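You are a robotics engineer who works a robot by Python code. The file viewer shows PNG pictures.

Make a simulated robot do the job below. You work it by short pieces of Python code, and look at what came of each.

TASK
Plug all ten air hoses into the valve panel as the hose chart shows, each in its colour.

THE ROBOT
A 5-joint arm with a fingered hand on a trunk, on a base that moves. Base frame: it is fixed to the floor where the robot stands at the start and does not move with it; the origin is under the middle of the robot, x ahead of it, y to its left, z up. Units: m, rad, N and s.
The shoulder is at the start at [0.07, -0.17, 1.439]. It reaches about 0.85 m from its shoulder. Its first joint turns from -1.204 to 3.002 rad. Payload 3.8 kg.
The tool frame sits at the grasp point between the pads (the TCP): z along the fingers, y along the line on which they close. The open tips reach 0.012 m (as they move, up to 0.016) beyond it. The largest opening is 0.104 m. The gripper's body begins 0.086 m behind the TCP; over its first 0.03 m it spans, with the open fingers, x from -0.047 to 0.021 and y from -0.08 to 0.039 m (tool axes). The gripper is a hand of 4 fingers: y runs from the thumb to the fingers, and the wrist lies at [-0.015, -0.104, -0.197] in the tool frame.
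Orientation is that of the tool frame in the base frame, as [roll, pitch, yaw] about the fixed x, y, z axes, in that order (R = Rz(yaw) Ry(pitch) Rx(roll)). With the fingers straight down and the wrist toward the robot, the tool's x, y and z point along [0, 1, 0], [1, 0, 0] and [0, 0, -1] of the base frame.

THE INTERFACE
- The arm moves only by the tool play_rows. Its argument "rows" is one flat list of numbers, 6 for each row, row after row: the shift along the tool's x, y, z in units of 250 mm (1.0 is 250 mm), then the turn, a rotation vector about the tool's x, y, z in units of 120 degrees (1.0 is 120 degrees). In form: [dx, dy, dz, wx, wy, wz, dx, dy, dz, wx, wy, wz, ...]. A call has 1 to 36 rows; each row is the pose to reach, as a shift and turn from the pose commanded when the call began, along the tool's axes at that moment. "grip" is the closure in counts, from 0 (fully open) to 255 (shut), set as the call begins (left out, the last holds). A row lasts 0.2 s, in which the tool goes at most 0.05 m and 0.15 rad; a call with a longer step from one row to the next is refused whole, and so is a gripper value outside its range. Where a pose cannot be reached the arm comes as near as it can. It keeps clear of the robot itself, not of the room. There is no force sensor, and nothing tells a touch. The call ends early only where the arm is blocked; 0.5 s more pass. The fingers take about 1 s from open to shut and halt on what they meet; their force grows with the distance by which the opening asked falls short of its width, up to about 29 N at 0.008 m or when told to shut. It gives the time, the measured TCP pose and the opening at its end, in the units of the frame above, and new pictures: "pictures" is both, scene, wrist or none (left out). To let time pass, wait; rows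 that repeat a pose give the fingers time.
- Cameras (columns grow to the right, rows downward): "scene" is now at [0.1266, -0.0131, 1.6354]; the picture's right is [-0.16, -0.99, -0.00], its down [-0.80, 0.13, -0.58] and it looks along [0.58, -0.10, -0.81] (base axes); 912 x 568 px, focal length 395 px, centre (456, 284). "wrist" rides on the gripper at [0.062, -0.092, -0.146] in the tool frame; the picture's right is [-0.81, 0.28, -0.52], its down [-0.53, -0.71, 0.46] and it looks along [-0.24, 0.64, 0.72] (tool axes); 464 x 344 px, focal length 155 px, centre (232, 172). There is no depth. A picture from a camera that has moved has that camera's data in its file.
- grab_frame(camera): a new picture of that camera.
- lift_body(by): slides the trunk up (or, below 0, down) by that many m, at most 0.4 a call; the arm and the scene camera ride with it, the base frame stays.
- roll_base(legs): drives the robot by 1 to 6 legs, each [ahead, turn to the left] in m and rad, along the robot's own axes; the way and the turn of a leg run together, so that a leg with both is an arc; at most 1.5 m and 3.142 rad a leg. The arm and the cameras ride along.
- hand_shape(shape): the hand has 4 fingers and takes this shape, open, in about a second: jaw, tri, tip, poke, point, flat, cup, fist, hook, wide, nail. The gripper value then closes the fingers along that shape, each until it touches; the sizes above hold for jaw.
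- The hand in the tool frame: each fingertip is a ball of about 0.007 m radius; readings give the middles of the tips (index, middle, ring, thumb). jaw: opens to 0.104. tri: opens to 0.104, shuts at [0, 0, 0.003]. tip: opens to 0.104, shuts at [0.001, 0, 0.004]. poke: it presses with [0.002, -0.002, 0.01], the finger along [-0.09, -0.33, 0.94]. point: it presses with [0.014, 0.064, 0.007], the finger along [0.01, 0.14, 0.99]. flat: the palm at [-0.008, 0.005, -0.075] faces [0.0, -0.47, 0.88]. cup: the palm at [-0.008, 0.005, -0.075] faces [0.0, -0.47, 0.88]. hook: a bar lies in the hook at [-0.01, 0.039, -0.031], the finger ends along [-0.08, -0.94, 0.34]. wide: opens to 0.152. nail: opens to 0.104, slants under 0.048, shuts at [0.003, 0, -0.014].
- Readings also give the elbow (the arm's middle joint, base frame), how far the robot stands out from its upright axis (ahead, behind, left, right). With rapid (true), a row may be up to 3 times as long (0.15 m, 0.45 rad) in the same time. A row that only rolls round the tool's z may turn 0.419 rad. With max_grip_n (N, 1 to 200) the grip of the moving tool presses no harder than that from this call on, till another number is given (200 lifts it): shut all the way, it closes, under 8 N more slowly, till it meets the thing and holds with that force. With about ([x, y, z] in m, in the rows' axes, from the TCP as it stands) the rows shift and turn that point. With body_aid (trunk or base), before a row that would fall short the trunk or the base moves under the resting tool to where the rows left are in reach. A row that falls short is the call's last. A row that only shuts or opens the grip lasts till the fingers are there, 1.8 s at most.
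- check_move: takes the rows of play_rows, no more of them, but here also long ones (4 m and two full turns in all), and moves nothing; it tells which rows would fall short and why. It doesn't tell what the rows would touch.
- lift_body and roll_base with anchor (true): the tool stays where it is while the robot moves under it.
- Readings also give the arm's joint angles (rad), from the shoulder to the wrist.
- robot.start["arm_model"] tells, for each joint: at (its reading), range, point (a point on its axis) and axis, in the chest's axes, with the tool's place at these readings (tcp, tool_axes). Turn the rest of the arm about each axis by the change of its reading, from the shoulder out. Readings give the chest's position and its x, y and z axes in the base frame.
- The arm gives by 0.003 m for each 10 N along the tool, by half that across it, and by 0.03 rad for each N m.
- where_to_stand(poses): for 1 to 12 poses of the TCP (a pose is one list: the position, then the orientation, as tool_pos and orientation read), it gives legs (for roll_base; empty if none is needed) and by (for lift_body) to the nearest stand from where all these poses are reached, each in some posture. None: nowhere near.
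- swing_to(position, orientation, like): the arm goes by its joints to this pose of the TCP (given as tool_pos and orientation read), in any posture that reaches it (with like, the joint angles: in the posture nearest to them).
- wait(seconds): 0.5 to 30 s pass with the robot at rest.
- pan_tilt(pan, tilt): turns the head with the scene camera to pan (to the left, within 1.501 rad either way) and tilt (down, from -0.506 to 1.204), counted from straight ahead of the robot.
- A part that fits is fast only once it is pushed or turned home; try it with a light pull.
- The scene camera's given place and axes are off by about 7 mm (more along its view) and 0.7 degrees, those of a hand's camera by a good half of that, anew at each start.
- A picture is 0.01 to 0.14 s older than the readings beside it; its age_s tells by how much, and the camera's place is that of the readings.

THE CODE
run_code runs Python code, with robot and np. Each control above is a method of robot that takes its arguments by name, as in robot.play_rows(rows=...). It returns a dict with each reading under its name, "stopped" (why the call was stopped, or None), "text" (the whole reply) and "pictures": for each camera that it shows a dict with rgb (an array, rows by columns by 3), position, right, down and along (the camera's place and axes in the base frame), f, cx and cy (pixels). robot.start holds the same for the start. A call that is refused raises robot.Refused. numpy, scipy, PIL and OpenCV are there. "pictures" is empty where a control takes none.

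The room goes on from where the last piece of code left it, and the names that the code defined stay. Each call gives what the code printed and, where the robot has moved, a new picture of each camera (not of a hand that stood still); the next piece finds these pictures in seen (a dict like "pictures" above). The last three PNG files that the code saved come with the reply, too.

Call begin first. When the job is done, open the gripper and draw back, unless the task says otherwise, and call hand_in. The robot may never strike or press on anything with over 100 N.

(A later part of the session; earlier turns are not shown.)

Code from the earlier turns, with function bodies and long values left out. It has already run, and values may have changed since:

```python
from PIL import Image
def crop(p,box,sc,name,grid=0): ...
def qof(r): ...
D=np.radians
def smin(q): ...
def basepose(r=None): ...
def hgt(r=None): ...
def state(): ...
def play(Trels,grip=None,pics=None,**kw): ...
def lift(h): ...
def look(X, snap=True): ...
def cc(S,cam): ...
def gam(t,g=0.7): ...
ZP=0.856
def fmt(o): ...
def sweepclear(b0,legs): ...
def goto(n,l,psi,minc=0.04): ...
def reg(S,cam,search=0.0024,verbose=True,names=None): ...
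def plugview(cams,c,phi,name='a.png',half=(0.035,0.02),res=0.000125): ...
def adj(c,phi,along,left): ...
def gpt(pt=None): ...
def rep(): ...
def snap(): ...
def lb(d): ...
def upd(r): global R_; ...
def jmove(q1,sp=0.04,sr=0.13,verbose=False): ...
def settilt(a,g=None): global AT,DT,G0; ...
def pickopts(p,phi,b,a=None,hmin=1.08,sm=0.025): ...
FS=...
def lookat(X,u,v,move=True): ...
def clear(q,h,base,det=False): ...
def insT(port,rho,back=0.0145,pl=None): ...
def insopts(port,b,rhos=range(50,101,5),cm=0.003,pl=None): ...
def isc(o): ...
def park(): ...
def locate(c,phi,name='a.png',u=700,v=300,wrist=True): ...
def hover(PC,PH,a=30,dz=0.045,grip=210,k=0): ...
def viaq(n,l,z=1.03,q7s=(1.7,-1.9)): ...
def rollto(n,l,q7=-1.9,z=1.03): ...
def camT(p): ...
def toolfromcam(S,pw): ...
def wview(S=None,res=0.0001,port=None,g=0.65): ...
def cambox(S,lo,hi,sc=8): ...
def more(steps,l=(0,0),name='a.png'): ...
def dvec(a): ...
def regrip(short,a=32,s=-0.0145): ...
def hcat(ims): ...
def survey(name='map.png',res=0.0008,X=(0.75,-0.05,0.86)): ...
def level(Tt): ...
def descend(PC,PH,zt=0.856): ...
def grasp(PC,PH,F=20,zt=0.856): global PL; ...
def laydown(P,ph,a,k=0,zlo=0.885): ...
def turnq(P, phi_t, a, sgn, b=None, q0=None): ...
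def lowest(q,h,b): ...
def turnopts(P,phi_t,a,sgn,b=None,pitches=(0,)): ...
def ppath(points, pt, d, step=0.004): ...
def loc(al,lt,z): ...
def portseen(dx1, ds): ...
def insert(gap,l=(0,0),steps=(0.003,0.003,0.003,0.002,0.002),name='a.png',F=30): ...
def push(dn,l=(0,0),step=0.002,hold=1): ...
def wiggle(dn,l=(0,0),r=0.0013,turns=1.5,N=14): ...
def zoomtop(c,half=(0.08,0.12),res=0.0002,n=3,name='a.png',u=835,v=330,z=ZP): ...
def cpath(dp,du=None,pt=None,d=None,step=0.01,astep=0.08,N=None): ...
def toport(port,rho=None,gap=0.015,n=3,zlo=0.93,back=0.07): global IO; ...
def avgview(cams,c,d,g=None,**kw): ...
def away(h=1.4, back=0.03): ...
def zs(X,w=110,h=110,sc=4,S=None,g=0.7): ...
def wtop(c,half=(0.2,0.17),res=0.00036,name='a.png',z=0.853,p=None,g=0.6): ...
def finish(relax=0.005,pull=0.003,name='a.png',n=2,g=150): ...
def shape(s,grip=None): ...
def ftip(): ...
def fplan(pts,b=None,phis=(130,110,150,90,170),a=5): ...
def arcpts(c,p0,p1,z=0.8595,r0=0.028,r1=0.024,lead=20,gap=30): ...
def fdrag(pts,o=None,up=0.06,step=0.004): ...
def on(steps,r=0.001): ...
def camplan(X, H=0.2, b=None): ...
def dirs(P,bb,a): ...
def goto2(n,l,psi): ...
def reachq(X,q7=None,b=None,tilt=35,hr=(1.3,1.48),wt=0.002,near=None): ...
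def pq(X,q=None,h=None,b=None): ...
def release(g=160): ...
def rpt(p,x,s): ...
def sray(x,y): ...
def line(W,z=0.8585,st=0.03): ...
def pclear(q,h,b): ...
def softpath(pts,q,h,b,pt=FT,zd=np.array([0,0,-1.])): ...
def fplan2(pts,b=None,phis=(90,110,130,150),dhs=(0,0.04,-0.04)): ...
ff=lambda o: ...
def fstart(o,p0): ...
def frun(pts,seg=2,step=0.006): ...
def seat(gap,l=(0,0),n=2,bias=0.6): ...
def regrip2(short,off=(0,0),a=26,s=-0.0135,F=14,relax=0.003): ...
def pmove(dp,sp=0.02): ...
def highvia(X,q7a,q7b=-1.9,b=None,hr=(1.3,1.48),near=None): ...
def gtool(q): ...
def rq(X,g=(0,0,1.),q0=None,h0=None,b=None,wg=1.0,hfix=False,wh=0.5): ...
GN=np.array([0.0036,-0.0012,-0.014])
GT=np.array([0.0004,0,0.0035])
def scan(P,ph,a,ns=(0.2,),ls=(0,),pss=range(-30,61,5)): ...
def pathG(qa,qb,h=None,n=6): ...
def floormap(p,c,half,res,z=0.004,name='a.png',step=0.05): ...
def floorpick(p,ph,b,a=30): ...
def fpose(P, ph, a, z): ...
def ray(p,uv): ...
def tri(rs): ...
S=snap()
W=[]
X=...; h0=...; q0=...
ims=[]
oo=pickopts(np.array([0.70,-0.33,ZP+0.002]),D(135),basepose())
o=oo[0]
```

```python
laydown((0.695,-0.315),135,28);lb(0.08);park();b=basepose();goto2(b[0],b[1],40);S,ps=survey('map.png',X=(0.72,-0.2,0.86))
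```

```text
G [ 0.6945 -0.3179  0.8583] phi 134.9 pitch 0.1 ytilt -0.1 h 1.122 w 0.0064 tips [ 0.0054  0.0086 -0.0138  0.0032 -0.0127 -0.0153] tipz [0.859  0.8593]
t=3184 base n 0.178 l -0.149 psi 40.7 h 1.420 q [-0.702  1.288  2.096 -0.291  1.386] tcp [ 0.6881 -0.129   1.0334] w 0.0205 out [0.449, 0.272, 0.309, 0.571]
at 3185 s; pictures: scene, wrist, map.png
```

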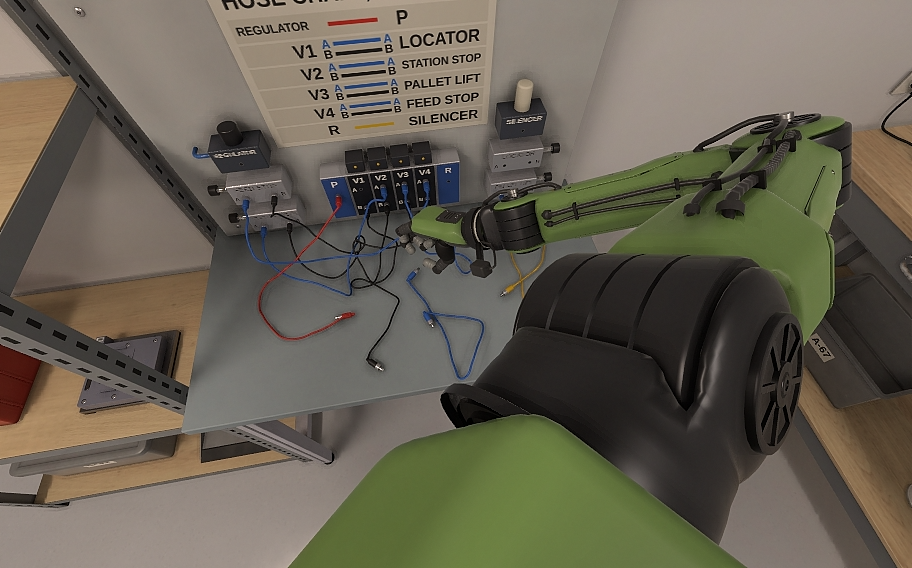

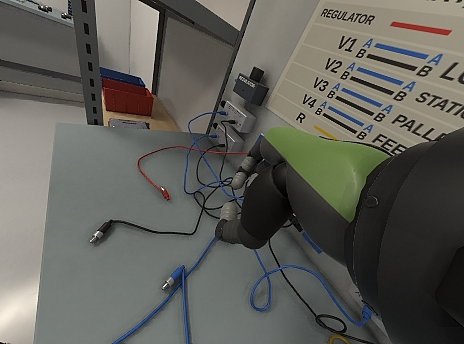

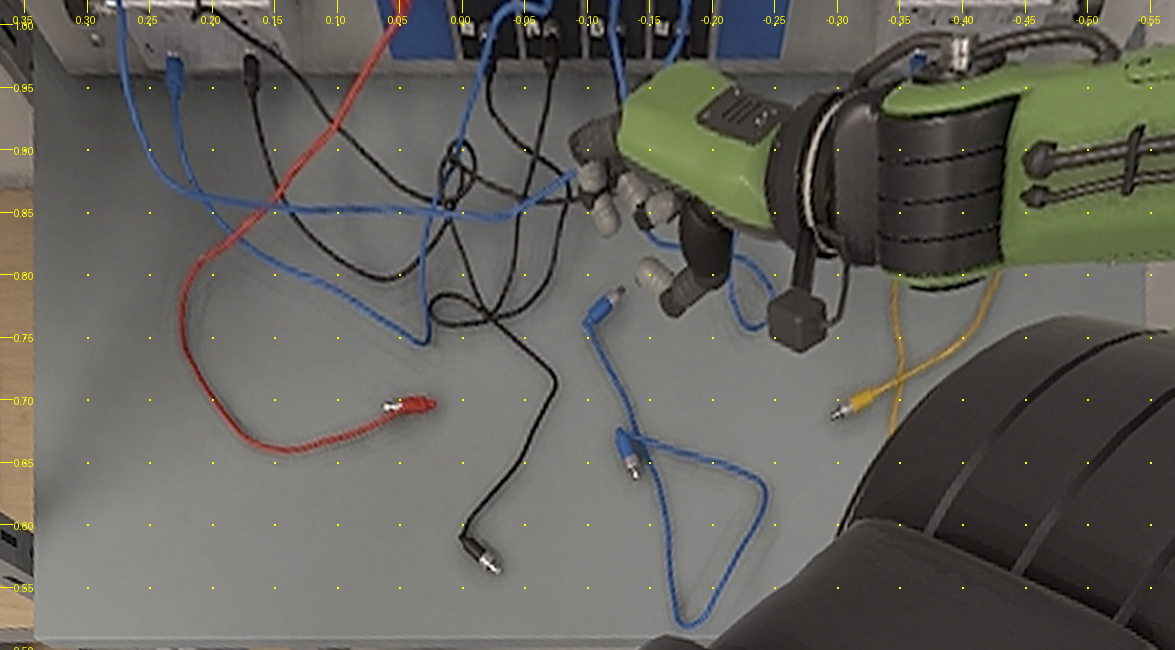

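```python
b=basepose();settilt(10,GT)
for ps_ in (35,40,45,50,55):
    bb=(b[0],b[1],D(ps_));print(ps_)
    for P,a in [((0.752,-0.104),10),((0.735,-0.20),10),((0.735,-0.20),-10)]:
        print('  ',P,a,[ph for ph in range(170,280,10) if pickopts(np.array([P[0],P[1],ZP]),D(ph),bb,D(a))])
settilt(30,GN)
for ps_ in (30,40,50): print(ps_,[ph for ph in range(40,200,10) if pickopts(np.array([0.74,-0.17,ZP]),D(ph),(b[0]+0.03,b[1],D(ps_)),D(30))])
```

```text
35
   (0.752, -0.104) 10 []
   (0.735, -0.2) 10 [170, 180, 190, 200, 210, 220, 230]
   (0.735, -0.2) -10 [170, 180, 190, 200, 210, 220, 230, 240]
40
   (0.752, -0.104) 10 [170, 180]
   (0.735, -0.2) 10 [170, 180, 190, 200, 210]
   (0.735, -0.2) -10 [170, 180, 190, 200, 210, 220, 230]
45
   (0.752, -0.104) 10 [170, 180, 190, 200, 210, 220, 230, 240]
   (0.735, -0.2) 10 [170, 180, 190]
   (0.735, -0.2) -10 [170, 180, 190, 200, 210]
50
   (0.752, -0.104) 10 [170, 180, 190, 200, 210, 220]
   (0.735, -0.2) 10 [170, 180]
   (0.735, -0.2) -10 [170, 180, 190, 200]
55
   (0.752, -0.104) 10 [170, 180, 190, 200, 210]
   (0.735, -0.2) 10 [170]
   (0.735, -0.2) -10 [170, 180, 190, 200]
30 [60, 70, 90, 100, 110, 120, 130, 140]
40 [50, 60, 70, 90, 100, 110, 120, 130, 140, 150, 160, 170, 180, 190]
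50 [40, 50, 100, 110, 120, 130, 140, 150, 160, 170, 180, 190]
at 3185 s; pictures: none, as the robot has not moved
```

```python
b=basepose();goto2(b[0],b[1],46);shape('tip',208);settilt(10,GT)
PC=np.array([0.752,-0.104,ZP]);PH=200
hover(PC,PH,a=10,dz=0.05,grip=208);rep()
lookat(PC,700,300);S=snap();ps=reg(S,'scene',verbose=False)
a_=wtop((0.755,-0.11),(0.05,0.05),0.0002,None,z=0.855,p=ps);b_=wtop((0.755,-0.11),(0.05,0.05),0.0002,None,z=0.855,p=cc(S,'wrist'));Image.fromarray(np.hstack([a_,b_])).save('a.png')
```

```text
t=3187 base n 0.177 l -0.149 psi 45.9 h 1.421 q [-0.702  1.29   2.096 -0.291  1.388] tcp [ 0.6843 -0.0807  1.032 ] w 0.0205 out [0.45, 0.272, 0.309, 0.57]
q=[-0.89  2.15  1.49  0.88  1.32] h=1.158 c=0.021 m=0.266 s=0.091
G [ 0.7534 -0.104   0.9109] phi -160.2 pitch -0.3 ytilt -0.3 h 1.212 w 0.0185 tips [-0.0007  0.0164  0.0042  0.     -0.0161  0.0025] tipz [0.91   0.9119]
at 3198 s; pictures: scene, wrist, a.png
```

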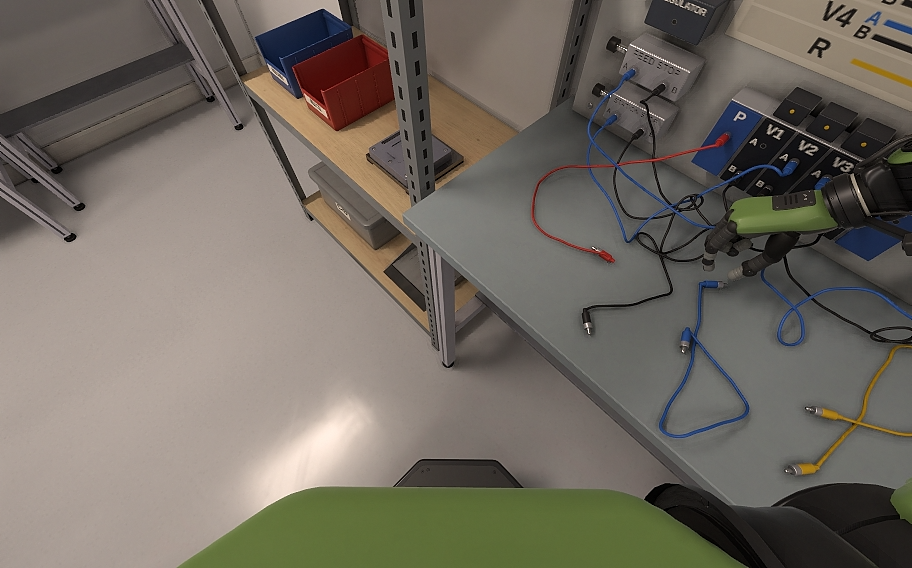

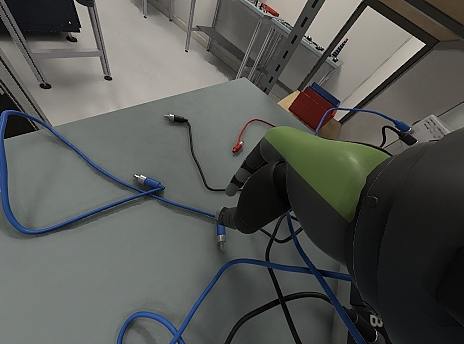

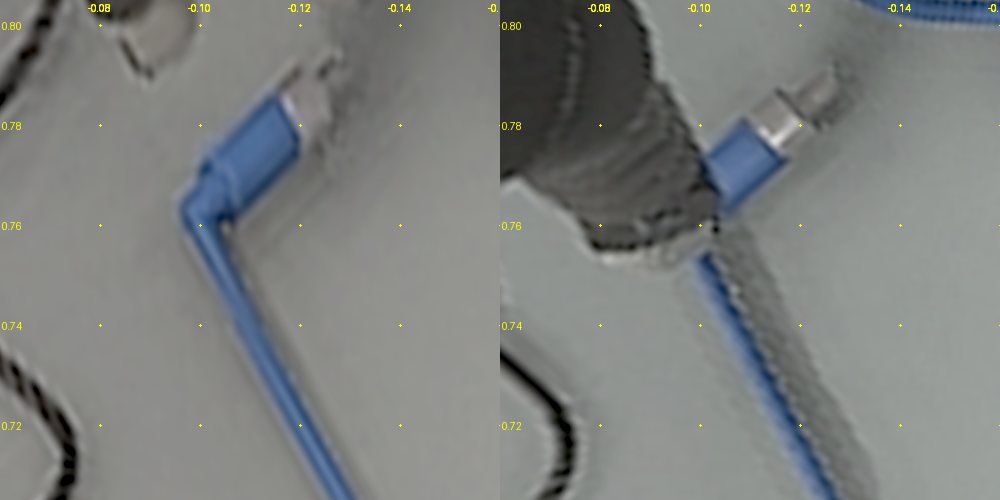

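```python
PC=np.array([0.751,-0.1025,ZP]);print(grasp(PC,202,F=12,zt=0.8565));Image.fromarray(zs(gpt(),sc=3)).save('b.png')
```

```text
G [ 0.7525 -0.1031  0.8582] phi -158.0 pitch 0.1 ytilt -0.2 h 1.154 w 0.0193 tips [-0.0007  0.0164  0.0042  0.0015 -0.018   0.003 ] tipz [0.8573 0.859 ]
G [ 0.7541 -0.1028  0.8586] phi -158.0 pitch 0.1 ytilt -0.4 h 1.154 w 0.0087 tips [ 0.0001  0.0093  0.0038  0.0012 -0.013   0.0031] tipz [0.8582 0.8593]
G [ 0.752  -0.104   0.8869] phi -158.0 pitch 0.4 ytilt 0.0 h 1.183 w 0.0000 tips [ 0.0024  0.0017  0.0035 -0.0059 -0.004   0.0013] tipz [0.8873 0.888 ]
False
at 3205 s; pictures: scene, wrist, a.png, b.png
```

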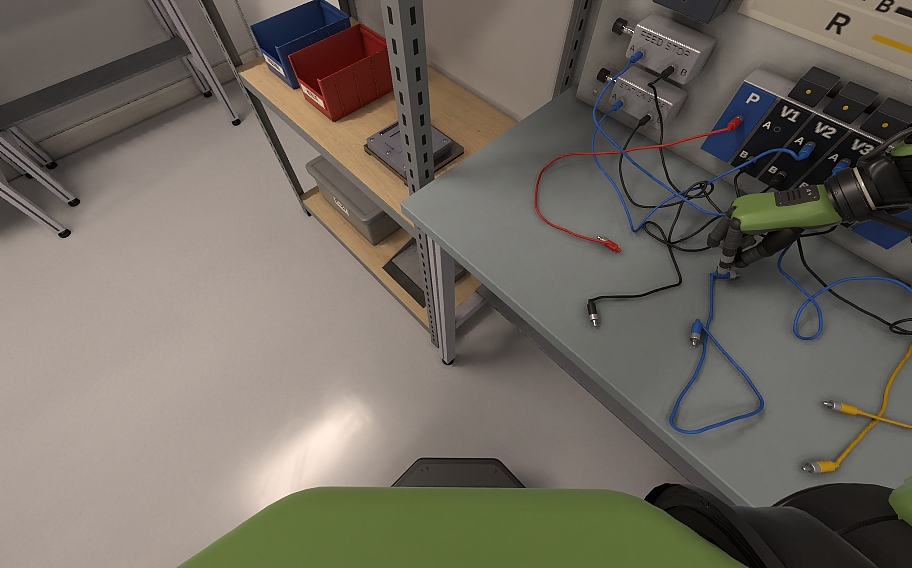

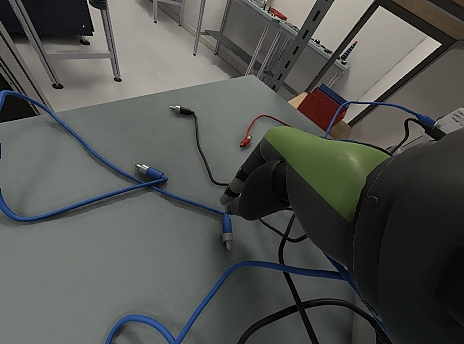

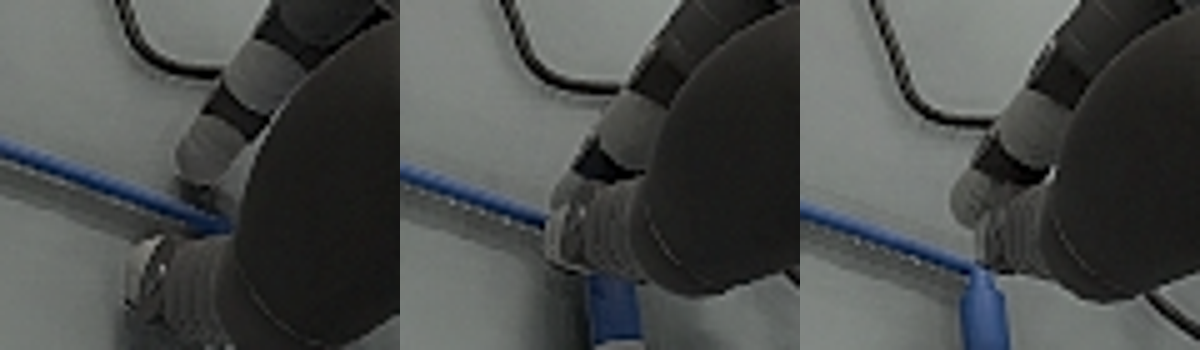

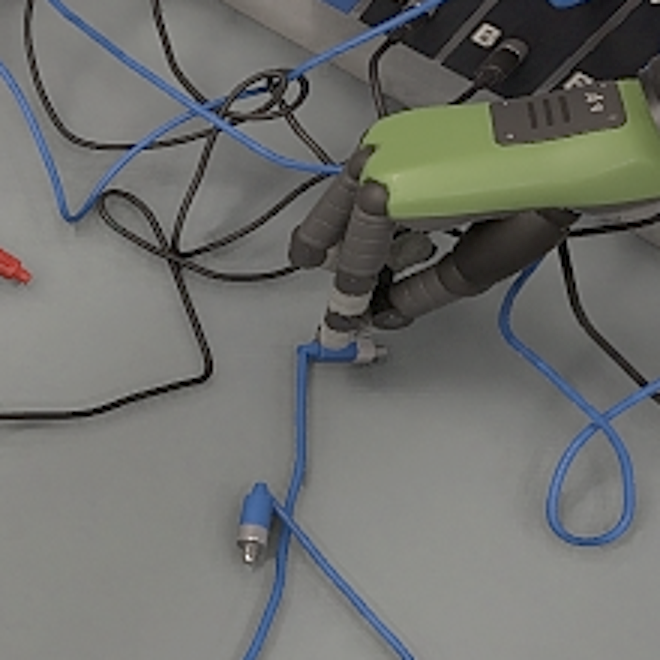

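```python
lb(0.03);play([np.eye(4)],grip=203)
PC=np.array([0.7715,-0.111,ZP]);PH=133
hover(PC,PH,a=10,dz=0.05,grip=203);rep()
locate(PC,-47,u=700,v=300)
```

```text
q=[-0.88  1.87  1.86 -0.17  2.02] h=1.238 c=0.056 m=0.272 s=0.094
G [ 0.77   -0.1127  0.9066] phi 133.1 pitch 0.1 ytilt 0.1 h 1.288 w 0.0205 tips [ 0.0004  0.0165  0.004   0.0001 -0.0185  0.003 ] tipz [0.9062 0.907 ]
at 3216 s; pictures: scene, wrist, a.png
```

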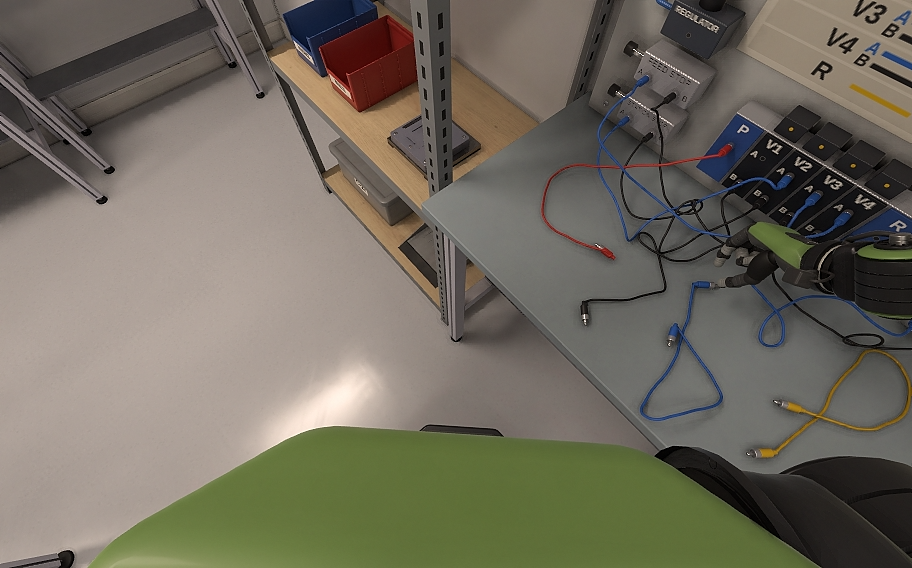

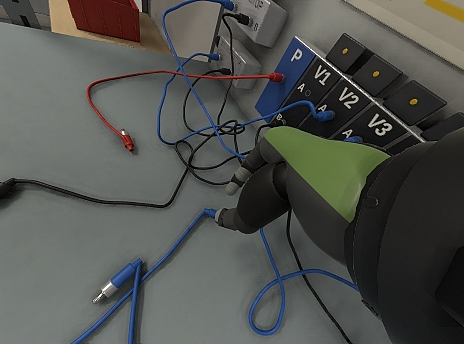

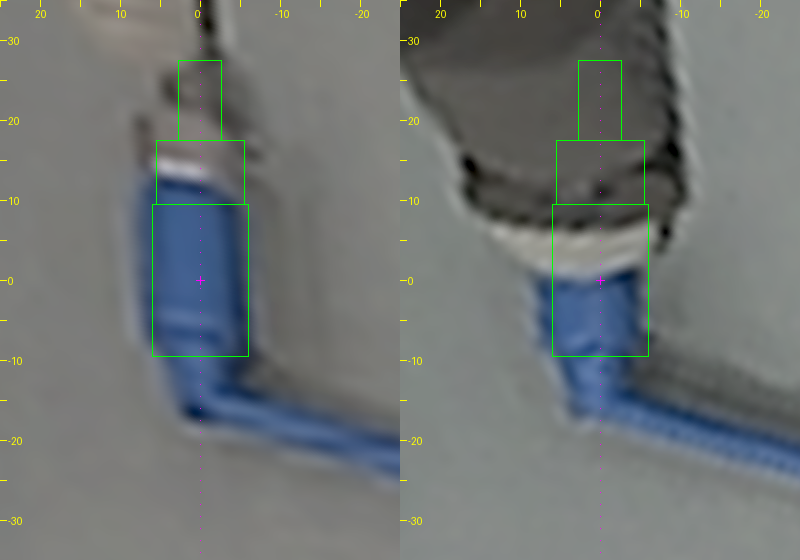

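```python
P=adj(PC,-47,1,1.2);ok=grasp(P,133,F=12,zt=0.8575);print(ok)
if ok:
    b=basepose();goto(b[0],b[1],35);rep()
    oo=pickopts(np.array([0.735,-0.185,ZP+0.002]),D(228),basepose());print([fmt(o) for o in oo]);o=oo[0]
    print(pathG(qof(R_),o['q']))
    laydown((0.735,-0.185),228,10,zlo=0.88)
    Image.fromarray(zs((0.69,-0.18,0.86),sc=3)).save('b.png')
```

```text
G [ 0.7728 -0.1105  0.8594] phi 133.1 pitch 0.0 ytilt 0.0 h 1.237 w 0.0207 tips [ 0.0004  0.0165  0.004   0.0001 -0.0185  0.003 ] tipz [0.8589 0.8599]
G [ 0.7722 -0.1103  0.8596] phi 133.1 pitch 0.1 ytilt 0.0 h 1.236 w 0.0055 tips [ 0.0013  0.0092  0.0041  0.0008 -0.013   0.0029] tipz [0.8592 0.8603]
G [ 0.7727 -0.111   0.89  ] phi 133.1 pitch 0.1 ytilt 0.0 h 1.268 w 0.0026 tips [ 0.0007  0.009   0.0039 -0.0004 -0.0112  0.0035] tipz [0.8897 0.8899]
True
no clear drive
G [ 0.7727 -0.111   0.89  ] phi 133.1 pitch 0.1 ytilt 0.0 h 1.268 w 0.0026 tips [ 0.0007  0.009   0.0039 -0.0004 -0.0112  0.0035] tipz [0.8897 0.8899]
[]
Traceback (most recent call last):
  File "code413", line 4, in <module>
    oo=pickopts(np.array([0.735,-0.185,ZP+0.002]),D(228),basepose());print([fmt(o) for o in oo]);o=oo[0]
                                                                                                   ~~^^^
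IndexError: list index out of range
at 3222 s; pictures: scene, wrist, a.png
```

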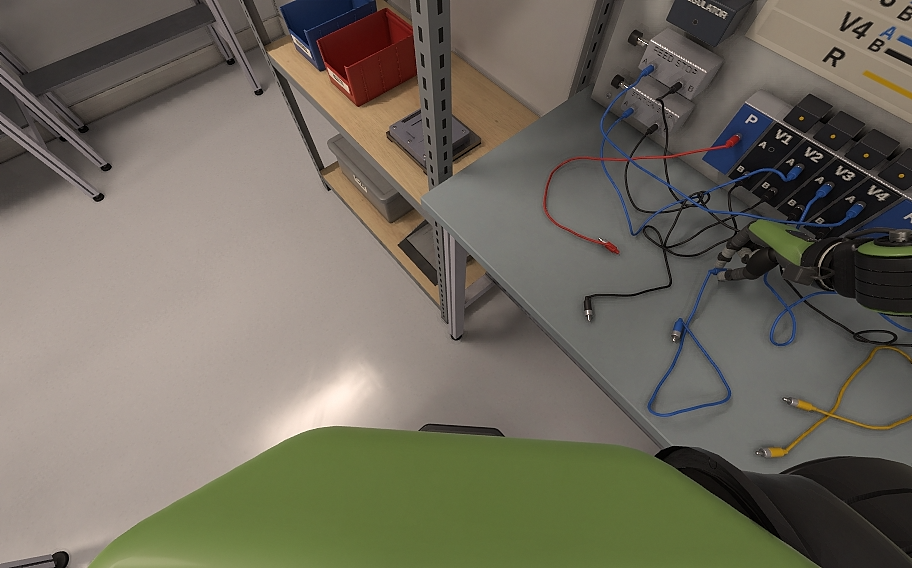

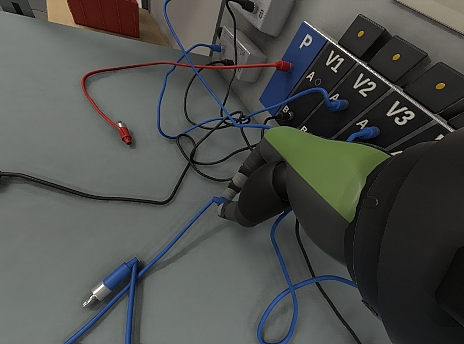

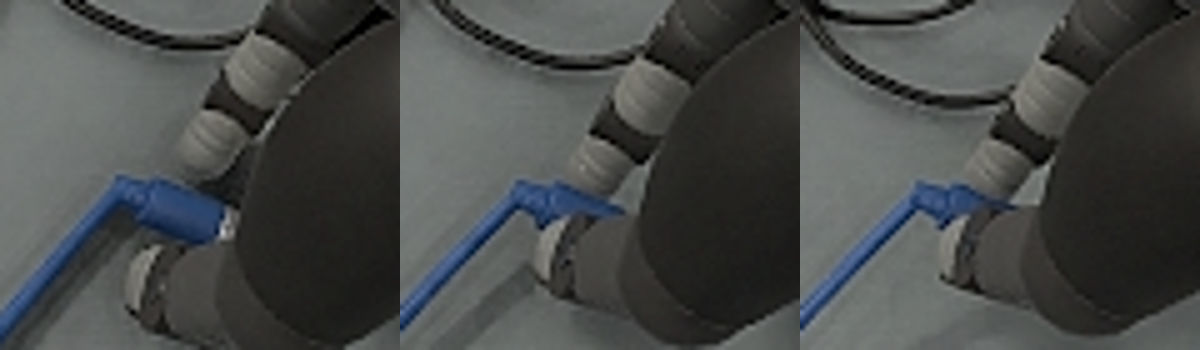

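```python
b=basepose();goto(b[0],b[1],38,minc=0.02);rep()
for ph in (232,228,222,215):
    oo=pickopts(np.array([0.75,-0.165,ZP+0.002]),D(ph),basepose())
    if oo: break
print(ph,[fmt(o) for o in oo]);o=oo[0];print(pathG(qof(R_),o['q']))
laydown((0.75,-0.165),ph,10,zlo=0.88)
Image.fromarray(zs((0.69,-0.18,0.86),sc=3)).save('b.png')
```

```text
t=3223 base n 0.178 l -0.149 psi 37.8 h 1.268 q [-0.874  1.866  1.854 -0.168  2.016] tcp [ 0.7713 -0.1945  0.8937] w 0.0026 out [0.483, 0.272, 0.309, 0.564]
G [ 0.7707 -0.1936  0.8903] phi 125.0 pitch 0.3 ytilt 0.1 h 1.268 w 0.0026 tips [ 0.0007  0.009   0.0039 -0.0004 -0.0112  0.0035] tipz [0.89   0.8902]
232 ['q=[-1.    2.45  1.3   1.3   0.88] h=1.119 c=0.005 m=0.119 s=0.07']
[[ 0.772 -0.194  0.889]
 [ 0.77  -0.19   0.899]
 [ 0.767 -0.186  0.915]
 [ 0.763 -0.182  0.939]
 [ 0.758 -0.175  0.97 ]
 [ 0.75  -0.165  1.006]]
G [ 0.7478 -0.164   0.8596] phi -127.9 pitch -0.0 ytilt 0.0 h 1.123 w 0.0025 tips [ 0.0007  0.009   0.0039 -0.0004 -0.0112  0.0035] tipz [0.8593 0.8595]
at 3234 s; pictures: scene, wrist, b.png
```

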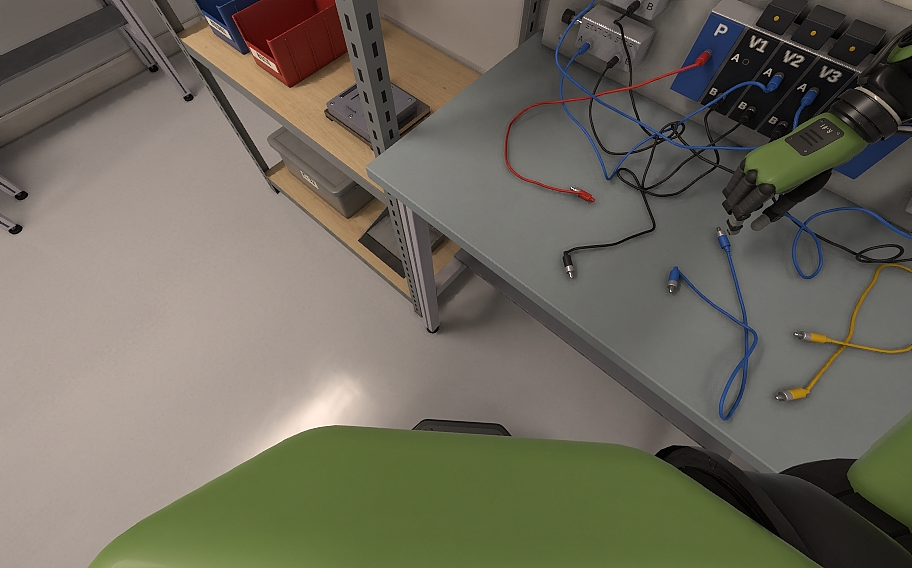

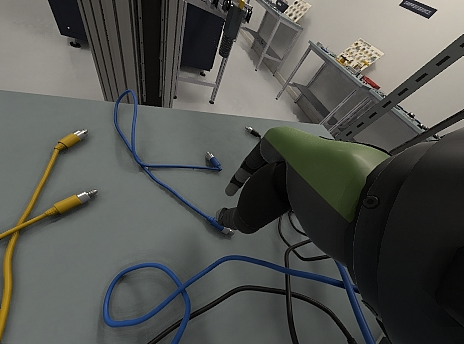

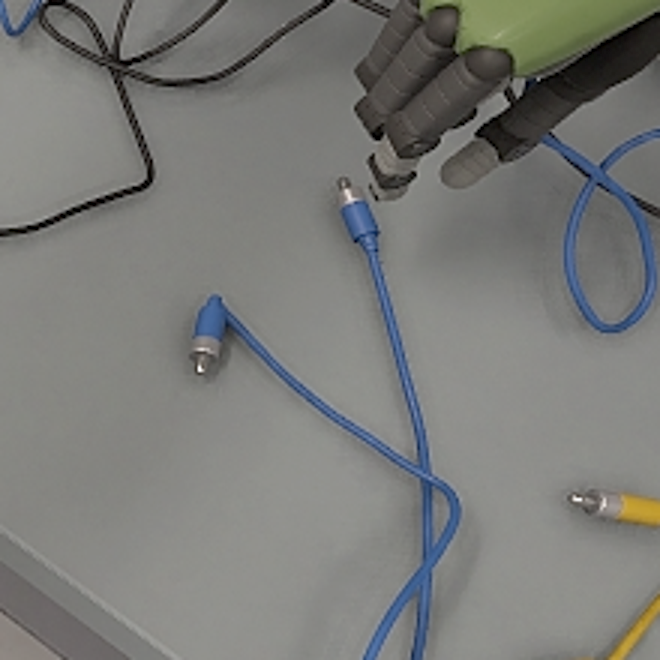

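```python
lb(0.12);assert jmove([-0.9,2.0,1.7,0.5,1.3]);park();shape('nail',210);settilt(30,GN)
lookat((0.745,-0.16,ZP),560,330);S=snap();ps=reg(S,'scene',verbose=False);wtop((0.66,-0.19),(0.17,0.16),0.0004,'b.png',z=ZP,p=ps)
plugview([ps],np.array([0.745,-0.16,ZP]),45,half=(0.035,0.025))
b=basepose()
for d in (0,0.03,0.05):
  for ps_ in (30,35,40,45,50):
    bb=(b[0]+d*np.cos(b[2]),b[1]+d*np.sin(b[2]),D(ps_));oo=pickopts(np.array([0.745,-0.16,ZP]),D(45),bb,D(30))
    print(d,ps_,[fmt(o) for o in oo][:1],[(o['rho'],round(float(o['s']),2)) for o in insopts('LA',bb,range(70,101,10))])
```

```text
0 30 [] [(70, 0.09), (80, 0.08), (90, 0.07)]
0 35 [] [(70, 0.09), (80, 0.09), (90, 0.09)]
0 40 [] [(70, 0.09), (80, 0.09), (90, 0.09), (100, 0.09)]
0 45 ['q=[-0.32  0.85  2.26 -1.62  2.17] h=1.204 c=0.042 m=0.255 s=0.063'] [(70, 0.09), (80, 0.09), (90, 0.09), (100, 0.1)]
0 50 ['q=[-0.5   0.96  2.2  -1.52  2.41] h=1.236 c=0.042 m=0.309 s=0.068'] [(70, 0.09), (80, 0.09), (90, 0.09), (100, 0.09)]
0.03 30 [] [(70, 0.09), (80, 0.09), (90, 0.09)]
0.03 35 [] [(70, 0.1), (80, 0.09), (90, 0.09), (100, 0.09)]
0.03 40 ['q=[-0.25  0.79  2.38 -1.73  2.03] h=1.172 c=0.02 m=0.131 s=0.051'] [(70, 0.1), (80, 0.1), (90, 0.1), (100, 0.1)]
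0.03 45 ['q=[-0.46  0.93  2.33 -1.61  2.3 ] h=1.206 c=0.042 m=0.183 s=0.064'] [(70, 0.1), (80, 0.1), (90, 0.1), (100, 0.1)]
0.03 50 ['q=[-0.65  1.08  2.29 -1.52  2.58] h=1.23 c=0.042 m=0.225 s=0.049'] [(70, 0.1), (80, 0.1), (90, 0.1), (100, 0.1)]
0.05 30 [] [(70, 0.1), (80, 0.09), (90, 0.09), (100, 0.09)]
0.05 35 [] [(70, 0.1), (80, 0.1), (90, 0.1), (100, 0.1)]
0.05 40 ['q=[-0.35  0.85  2.42 -1.71  2.12] h=1.177 c=0.041 m=0.089 s=0.053'] [(70, 0.1), (80, 0.1), (90, 0.1), (100, 0.1)]
0.05 45 ['q=[-0.55  1.01  2.38 -1.6   2.41] h=1.205 c=0.042 m=0.132 s=0.055'] [(70, 0.1), (80, 0.1), (90, 0.1), (100, 0.1)]
0.05 50 ['q=[-0.77  1.19  2.35 -1.53  2.73] h=1.225 c=0.042 m=0.166 s=0.036'] [(70, 0.1), (80, 0.1), (90, 0.1)]
at 3247 s; pictures: scene, wrist, b.png, a.png
```

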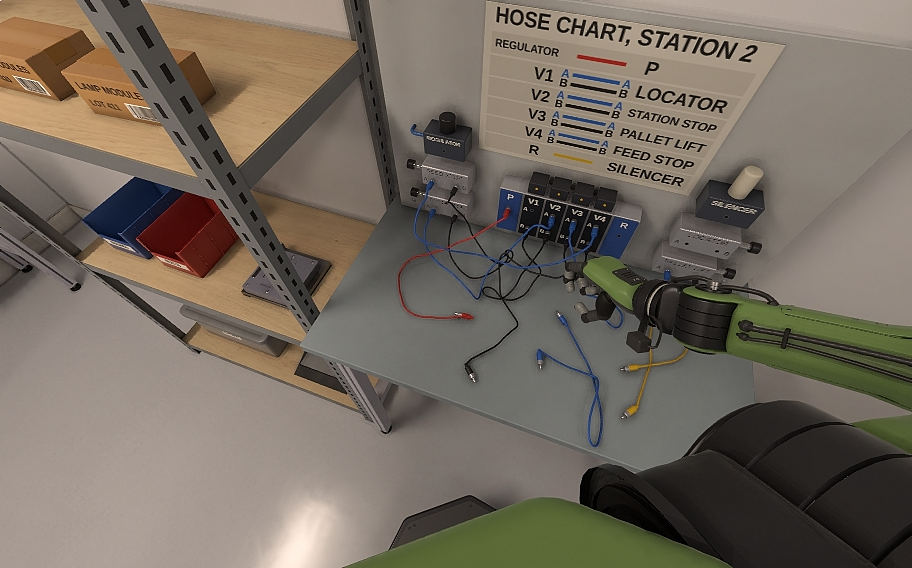

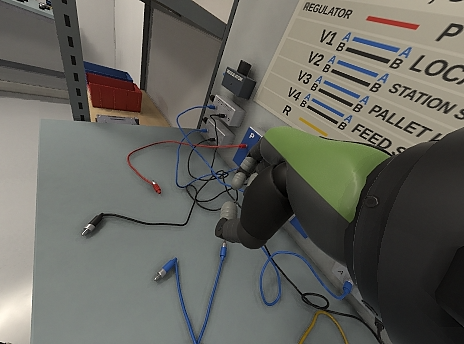

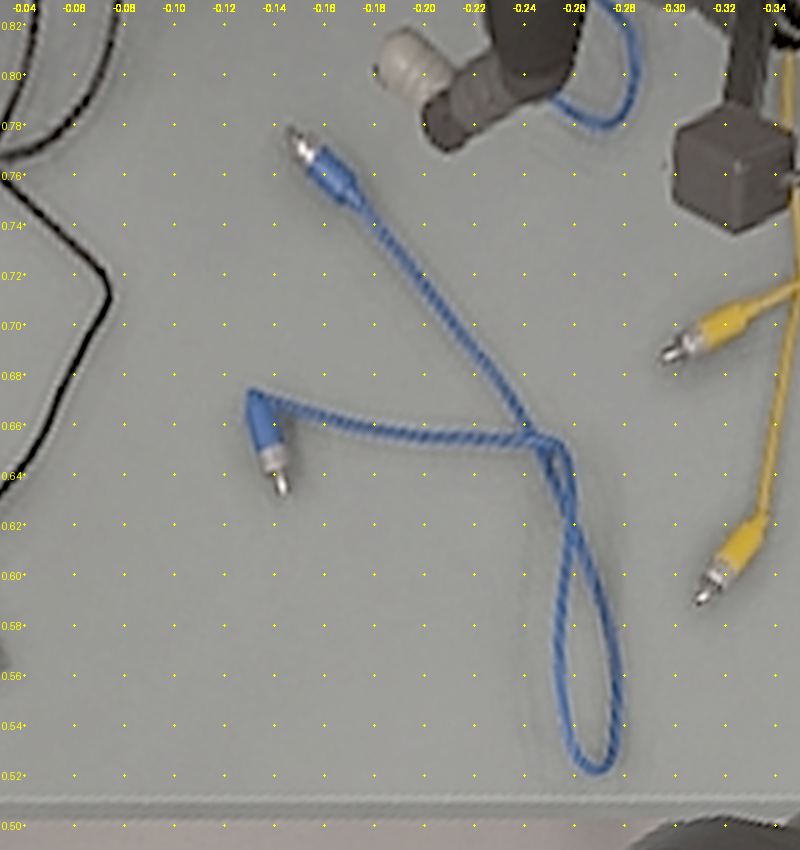

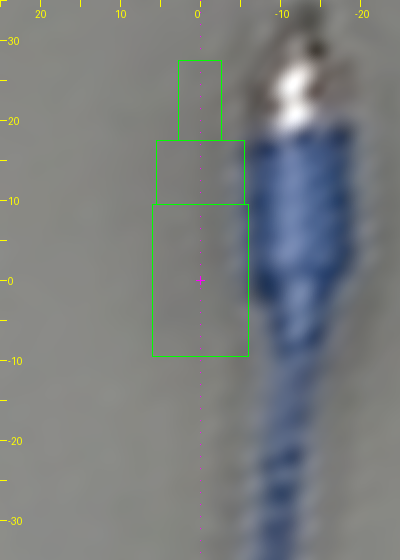

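```python
PC=adj((0.745,-0.16),45,8.5,-12.2);PH=45
upd(robot.roll_base(legs=[[0.025,0]]));b=basepose();goto2(b[0],b[1],45)
hover(PC,PH,30,dz=0.05);rep();locate(PC,PH,u=700,v=300)
```

```text
t=3250 base n 0.198 l -0.132 psi 44.7 h 1.420 q [-0.698  1.307  2.1   -0.3    1.407] tcp [ 0.7083 -0.076   1.0368] w 0.0184 out [0.452, 0.272, 0.309, 0.571]
q=[-0.42  0.91  2.25 -1.55  2.26] h=1.219 c=0.044 m=0.259 s=0.069
G [ 0.7586 -0.1648  0.9048] phi 44.9 pitch 0.1 ytilt -0.3 h 1.271 w 0.0184 tips [ 0.0028  0.0161 -0.0142  0.0023 -0.0175 -0.0145] tipz [0.9045 0.9047]
at 3257 s; pictures: scene, wrist, a.png
```

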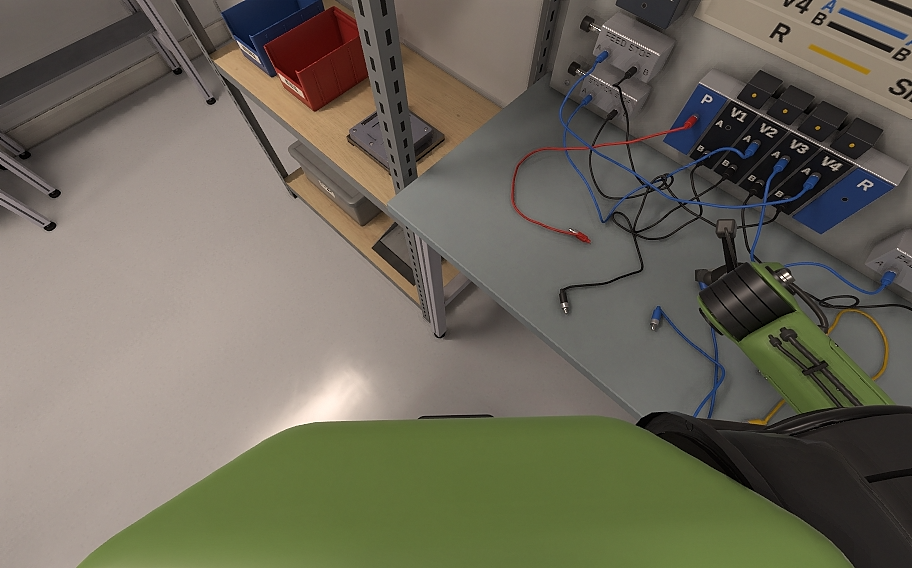

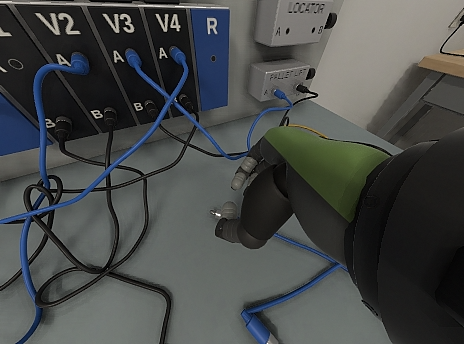

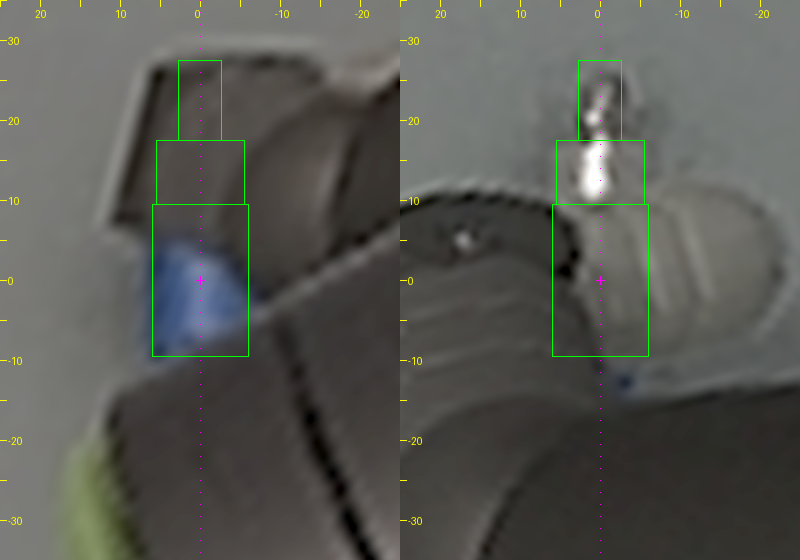

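```python
P=adj(PC,PH,-0.7,0);print(grasp(P,PH,F=20,zt=0.8555))
```

```text
G [ 0.7582 -0.1623  0.8562] phi 45.0 pitch 0.1 ytilt 0.0 h 1.218 w 0.0194 tips [ 0.0031  0.0156 -0.0141  0.0033 -0.0154 -0.0153] tipz [0.8561 0.8572]
G [ 0.7578 -0.1619  0.8566] phi 45.0 pitch 0.1 ytilt 0.0 h 1.218 w 0.0098 tips [ 0.0026  0.0111 -0.014   0.0032 -0.0129 -0.0152] tipz [0.8561 0.8574]
G [ 0.7591 -0.1632  0.8875] phi 44.9 pitch 0.1 ytilt 0.3 h 1.245 w 0.0061 tips [ 0.0041  0.0091 -0.0137  0.0033 -0.0113 -0.0149] tipz [0.8876 0.8881]
True
at 3263 s; pictures: scene, wrist, a.png
```

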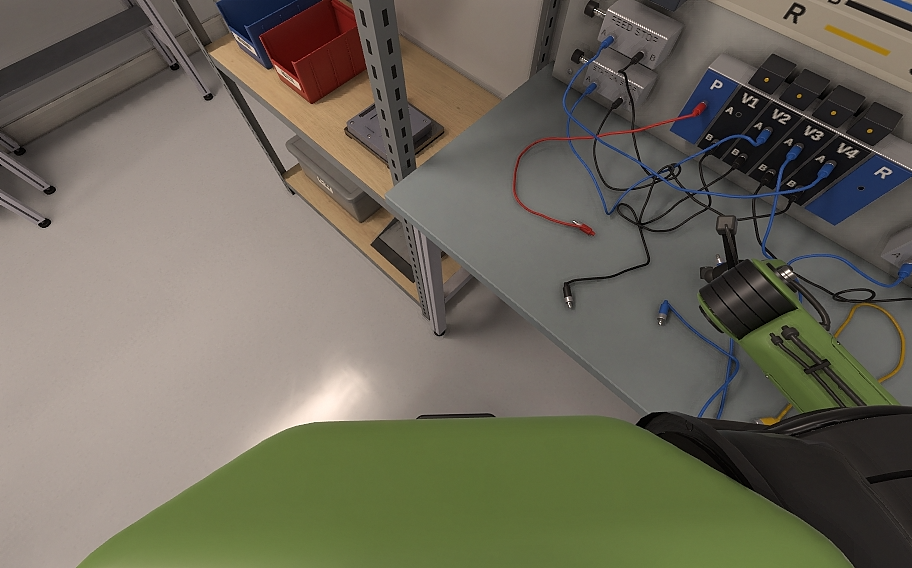

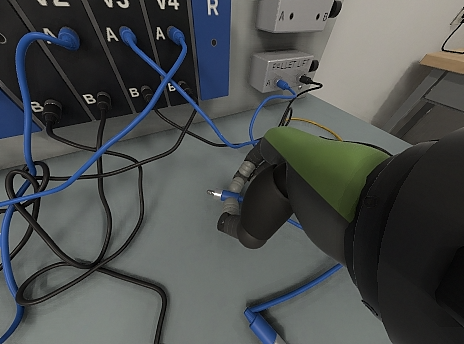

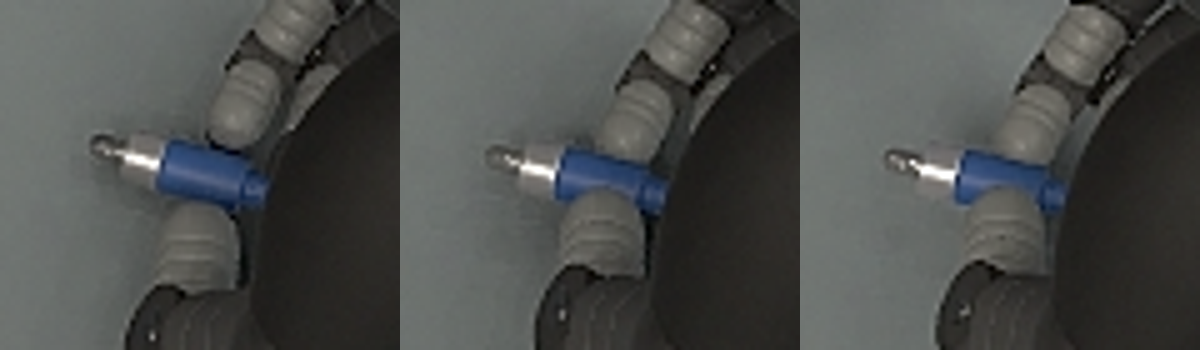

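```python
S=snap();ps=reg(S,'scene',verbose=False);pw=reg(S,'wrist',verbose=False)
Image.fromarray(np.hstack([np.array(crop(gam(S['wrist']['rgb'],0.7),(0,0,120,200),4,None)),np.array(crop(gam(S['scene']['rgb'],0.7),(600,70,800,270),4,None))])).save('a.png')
def curve3(pa,A,pb,B):
    B=np.array(B,float);t=np.linspace(0,len(B)-1,400);Bd=np.c_[np.interp(t,range(len(B)),B[:,0]),np.interp(t,range(len(B)),B[:,1])];out=[]
    for uv in A:
        o,d=ray(pa,uv);best=None
        for v in Bd:
            o2,d2=ray(pb,v);nn=np.cross(d,d2);e=abs((o2-o)@nn)/np.linalg.norm(nn)
            if best is None or e<best[0]: best=(e,v)
        out.append(np.r_[tri([(o,d),ray(pb,best[1])]),best[0]])
    return np.array(out)
print(curve3(pw,[(55,42),(42,38),(30,42),(23,55),(23,80),(28,120),(30,160),(22,190)],ps,[(760,138),(755,140),(745,135),(730,136),(715,143),(697,157),(680,172),(662,180),(635,192),(620,205),(608,213)]))
b=basepose()
for ps_ in (45,50,55,60): print(ps_,[(o['rho'],round(o['c'],3),round(o['fc'],3),round(float(o['s']),2),round(o['m'],2)) for o in insopts('V1A',(b[0],b[1],D(ps_)),range(50,106,10))])
```

```text
[[ 0.8843 -0.0724  0.9973  0.    ]
 [ 0.8797 -0.0675  1.0004  0.0001]
 [ 0.8824 -0.0589  0.9981  0.0001]
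 [ 0.8827 -0.0499  0.9909  0.    ]
 [ 0.8837 -0.0386  0.9753  0.0002]
 [ 0.8676 -0.0279  0.9516  0.0002]
 [ 0.8388 -0.0217  0.9335  0.0002]
 [ 0.8208 -0.0119  0.9214  0.0001]]
45 [(70, 0.009, 0.005, 0.11, 0.27), (80, 0.006, 0.006, 0.1, 0.43), (90, 0.008, 0.003, 0.1, 0.57)]
50 [(70, 0.009, 0.005, 0.11, 0.23), (80, 0.006, 0.006, 0.11, 0.38)]
55 [(70, 0.009, 0.005, 0.1, 0.2)]
60 []
at 3263 s; pictures: a.png
```

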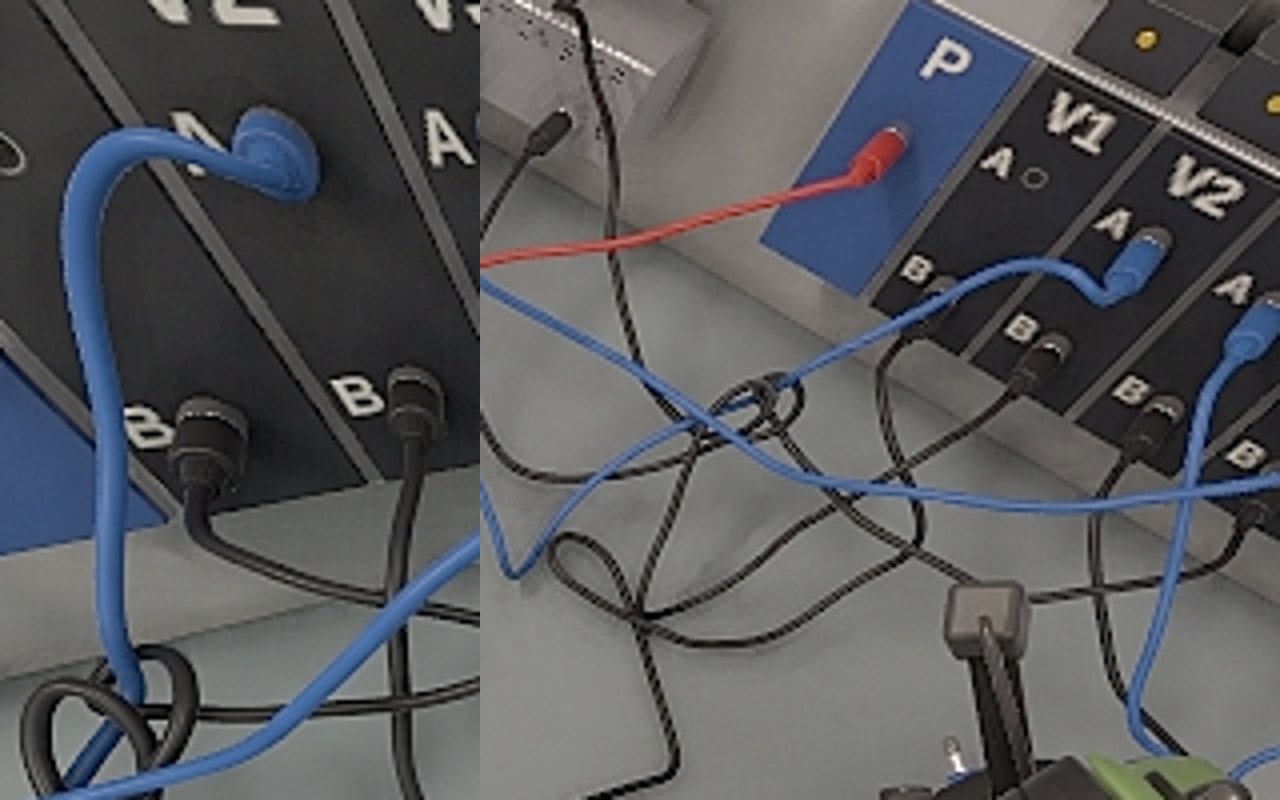

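```python
H2=np.array([[0.881,-0.078,0.997],[0.8797,-0.0675,1.0],[0.8824,-0.0589,0.998],[0.8827,-0.0499,0.9909],[0.8837,-0.0386,0.9753],[0.8676,-0.0279,0.9516],[0.8388,-0.0217,0.9335]])
t=np.linspace(0,len(H2)-1,80);Hd=np.stack([np.interp(t,range(len(H2)),H2[:,i]) for i in range(3)],1)
for rho in (60,70,80,90):
    for back in (0.05,0.04,0.03,0.02):
        T=insT('V1A',D(rho),back=back);P=FS[:,:3]@T[:3,:3].T+T[:3,3];d=np.linalg.norm(P[:,None]-Hd[None],axis=-1).min(1)-FS[:,3]-0.002
        print(rho,back,np.round(d*1e3).astype(int))
T=insT('V1A',D(75),back=0.02);print(np.round(FS[:,:3]@T[:3,:3].T+T[:3,3],3))
```

```text
60 0.05 [23 34 43 48 51 11 11 25 24 28 27 35 31 46 44 53 43]
60 0.04 [18 30 40 44 47  2  2 19 15 19 17 26 22 36 34 44 36]
60 0.03 [16 28 39 41 44 -3 -1 16  7 10  8 18 14 27 24 35 28]
60 0.02 [18 30 40 41 42  4  4 16  3  2 -2 11  8 17 14 26 19]
70 0.05 [22 32 40 44 46 11  9 31 26 28 28 34 28 45 44 52 38]
70 0.04 [17 28 37 39 41  2  1 26 18 18 18 24 21 36 34 42 33]
70 0.03 [15 27 36 37 38 -2 -3 23 12  9  8 15 14 26 24 33 25]
70 0.02 [17 28 37 36 37  4  3 22  9  1 -2  7  8 16 15 23 17]
80 0.05 [21 30 37 39 40 11  6 26 31 28 28 33 24 45 42 51 33]
80 0.04 [16 26 34 35 35  3 -2 22 24 18 18 23 17 35 34 41 28]
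80 0.03 [14 24 32 32 32 -1 -5 20 18  8  8 14 10 25 25 31 21]
80 0.02 [16 26 33 32 31  4  2 21 16 -1 -1  5  5 16 15 22 14]
90 0.05 [20 27 33 34 35 12  3 20 36 28 26 32 20 45 39 50 29]
90 0.04 [14 23 30 29 30  4 -5 17 30 18 17 23 13 35 32 40 24]
90 0.03 [12 21 28 26 26  0 -6 16 26  8  8 13  6 25 23 30 18]
90 0.02 [15 23 29 26 24  5  2 17 24 -1 -2  3  1 15 15 20 10]
[[ 0.893 -0.033  1.008]
 [ 0.892 -0.031  1.021]
 [ 0.892 -0.031  1.035]
 [ 0.885 -0.048  1.043]
 [ 0.879 -0.061  1.047]
 [ 0.894 -0.038  0.986]
 [ 0.894 -0.044  0.972]
 [ 0.887 -0.067  0.961]
 [ 0.879 -0.086  0.975]
 [ 0.876 -0.046  0.997]
 [ 0.876 -0.049  0.983]
 [ 0.869 -0.058  1.006]
 [ 0.876 -0.053  0.97 ]
 [ 0.858 -0.045  0.998]
 [ 0.859 -0.048  0.984]
 [ 0.851 -0.058  1.009]
 [ 0.858 -0.05   0.971]]
at 3263 s; pictures: none, as the robot has not moved
```

```python
lift(1.47);print(R_['width'],gpt())
W=[];q0=np.array([-0.94,2.09,1.76,0.77,1.42]);h0=hgt()
for X in [(0.72,-0.16,1.14),(0.69,-0.15,1.22),(0.67,-0.15,1.29)]:
    q0,h0=rq(X,g=(-0.45,0,1),q0=q0,h0=h0,wg=0.3,hfix=True);W.append(q0)
q0=np.array([-0.45,2.27,1.61,1.77,1.48])
for X in [(0.65,-0.15,1.42),(0.645,-0.15,1.46)]:
    q0,h0=rq(X,g=(-0.45,-0.2,1),q0=q0,h0=h0,wg=0.3,hfix=True);W.append(q0)
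qa=qof(R_);print(pathG(qa,W[0],n=8));print([round(smin(qa+(W[0]-qa)*t),3) for t in np.linspace(0,1,8)],[clear(qa+(W[0]-qa)*t,hgt(),basepose()) for t in np.linspace(0,1,8)])
look((0.7,-0.15,0.95))
```

```text
0.0063 [ 0.7582 -0.1633  1.1126]
rq [-0.99  1.96  1.49  0.95  1.43] h 1.47 [ 0.72 -0.16  1.14] g [-0.43 -0.04  0.9 ] s 0.108 m 0.16 phi -173
rq [-0.9   2.01  1.48  1.33  1.44] h 1.47 [ 0.69 -0.15  1.22] g [-0.57 -0.21  0.79] s 0.097 m 0.25 phi -160
rq [-0.82  2.07  1.49  1.59  1.44] h 1.47 [ 0.67 -0.15  1.29] g [-0.62 -0.33  0.71] s 0.055 m 0.34 phi -146
rq [-0.48  2.15  1.58  1.87  1.37] h 1.47 [ 0.65  -0.149  1.421] g [-0.44 -0.48  0.76] s 0.045 m 0.14 phi -127
rq [-0.32  2.13  1.61  1.87  1.52] h 1.47 [ 0.645 -0.15   1.46 ] g [-0.42 -0.44  0.79] s 0.065 m 0.14 phi -130
[[ 0.758 -0.164  1.112]
 [ 0.787 -0.153  1.105]
 [ 0.801 -0.142  1.099]
 [ 0.801 -0.134  1.095]
 [ 0.789 -0.132  1.094]
 [ 0.768 -0.136  1.099]
 [ 0.744 -0.146  1.114]
 [ 0.72  -0.16   1.14 ]]
[np.float64(0.069), np.float64(0.036), np.float64(0.004), np.float64(0.045), np.float64(0.084), np.float64(0.109), np.float64(0.109), np.float64(0.108)] [0.19672908651918727, 0.15843328677865012, 0.1334593895344655, 0.12160015964945398, 0.1213439705989765, 0.13173609479246823, 0.12040731787519902, 0.08794167567550841]
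at 3268 s; pictures: scene, wrist
```

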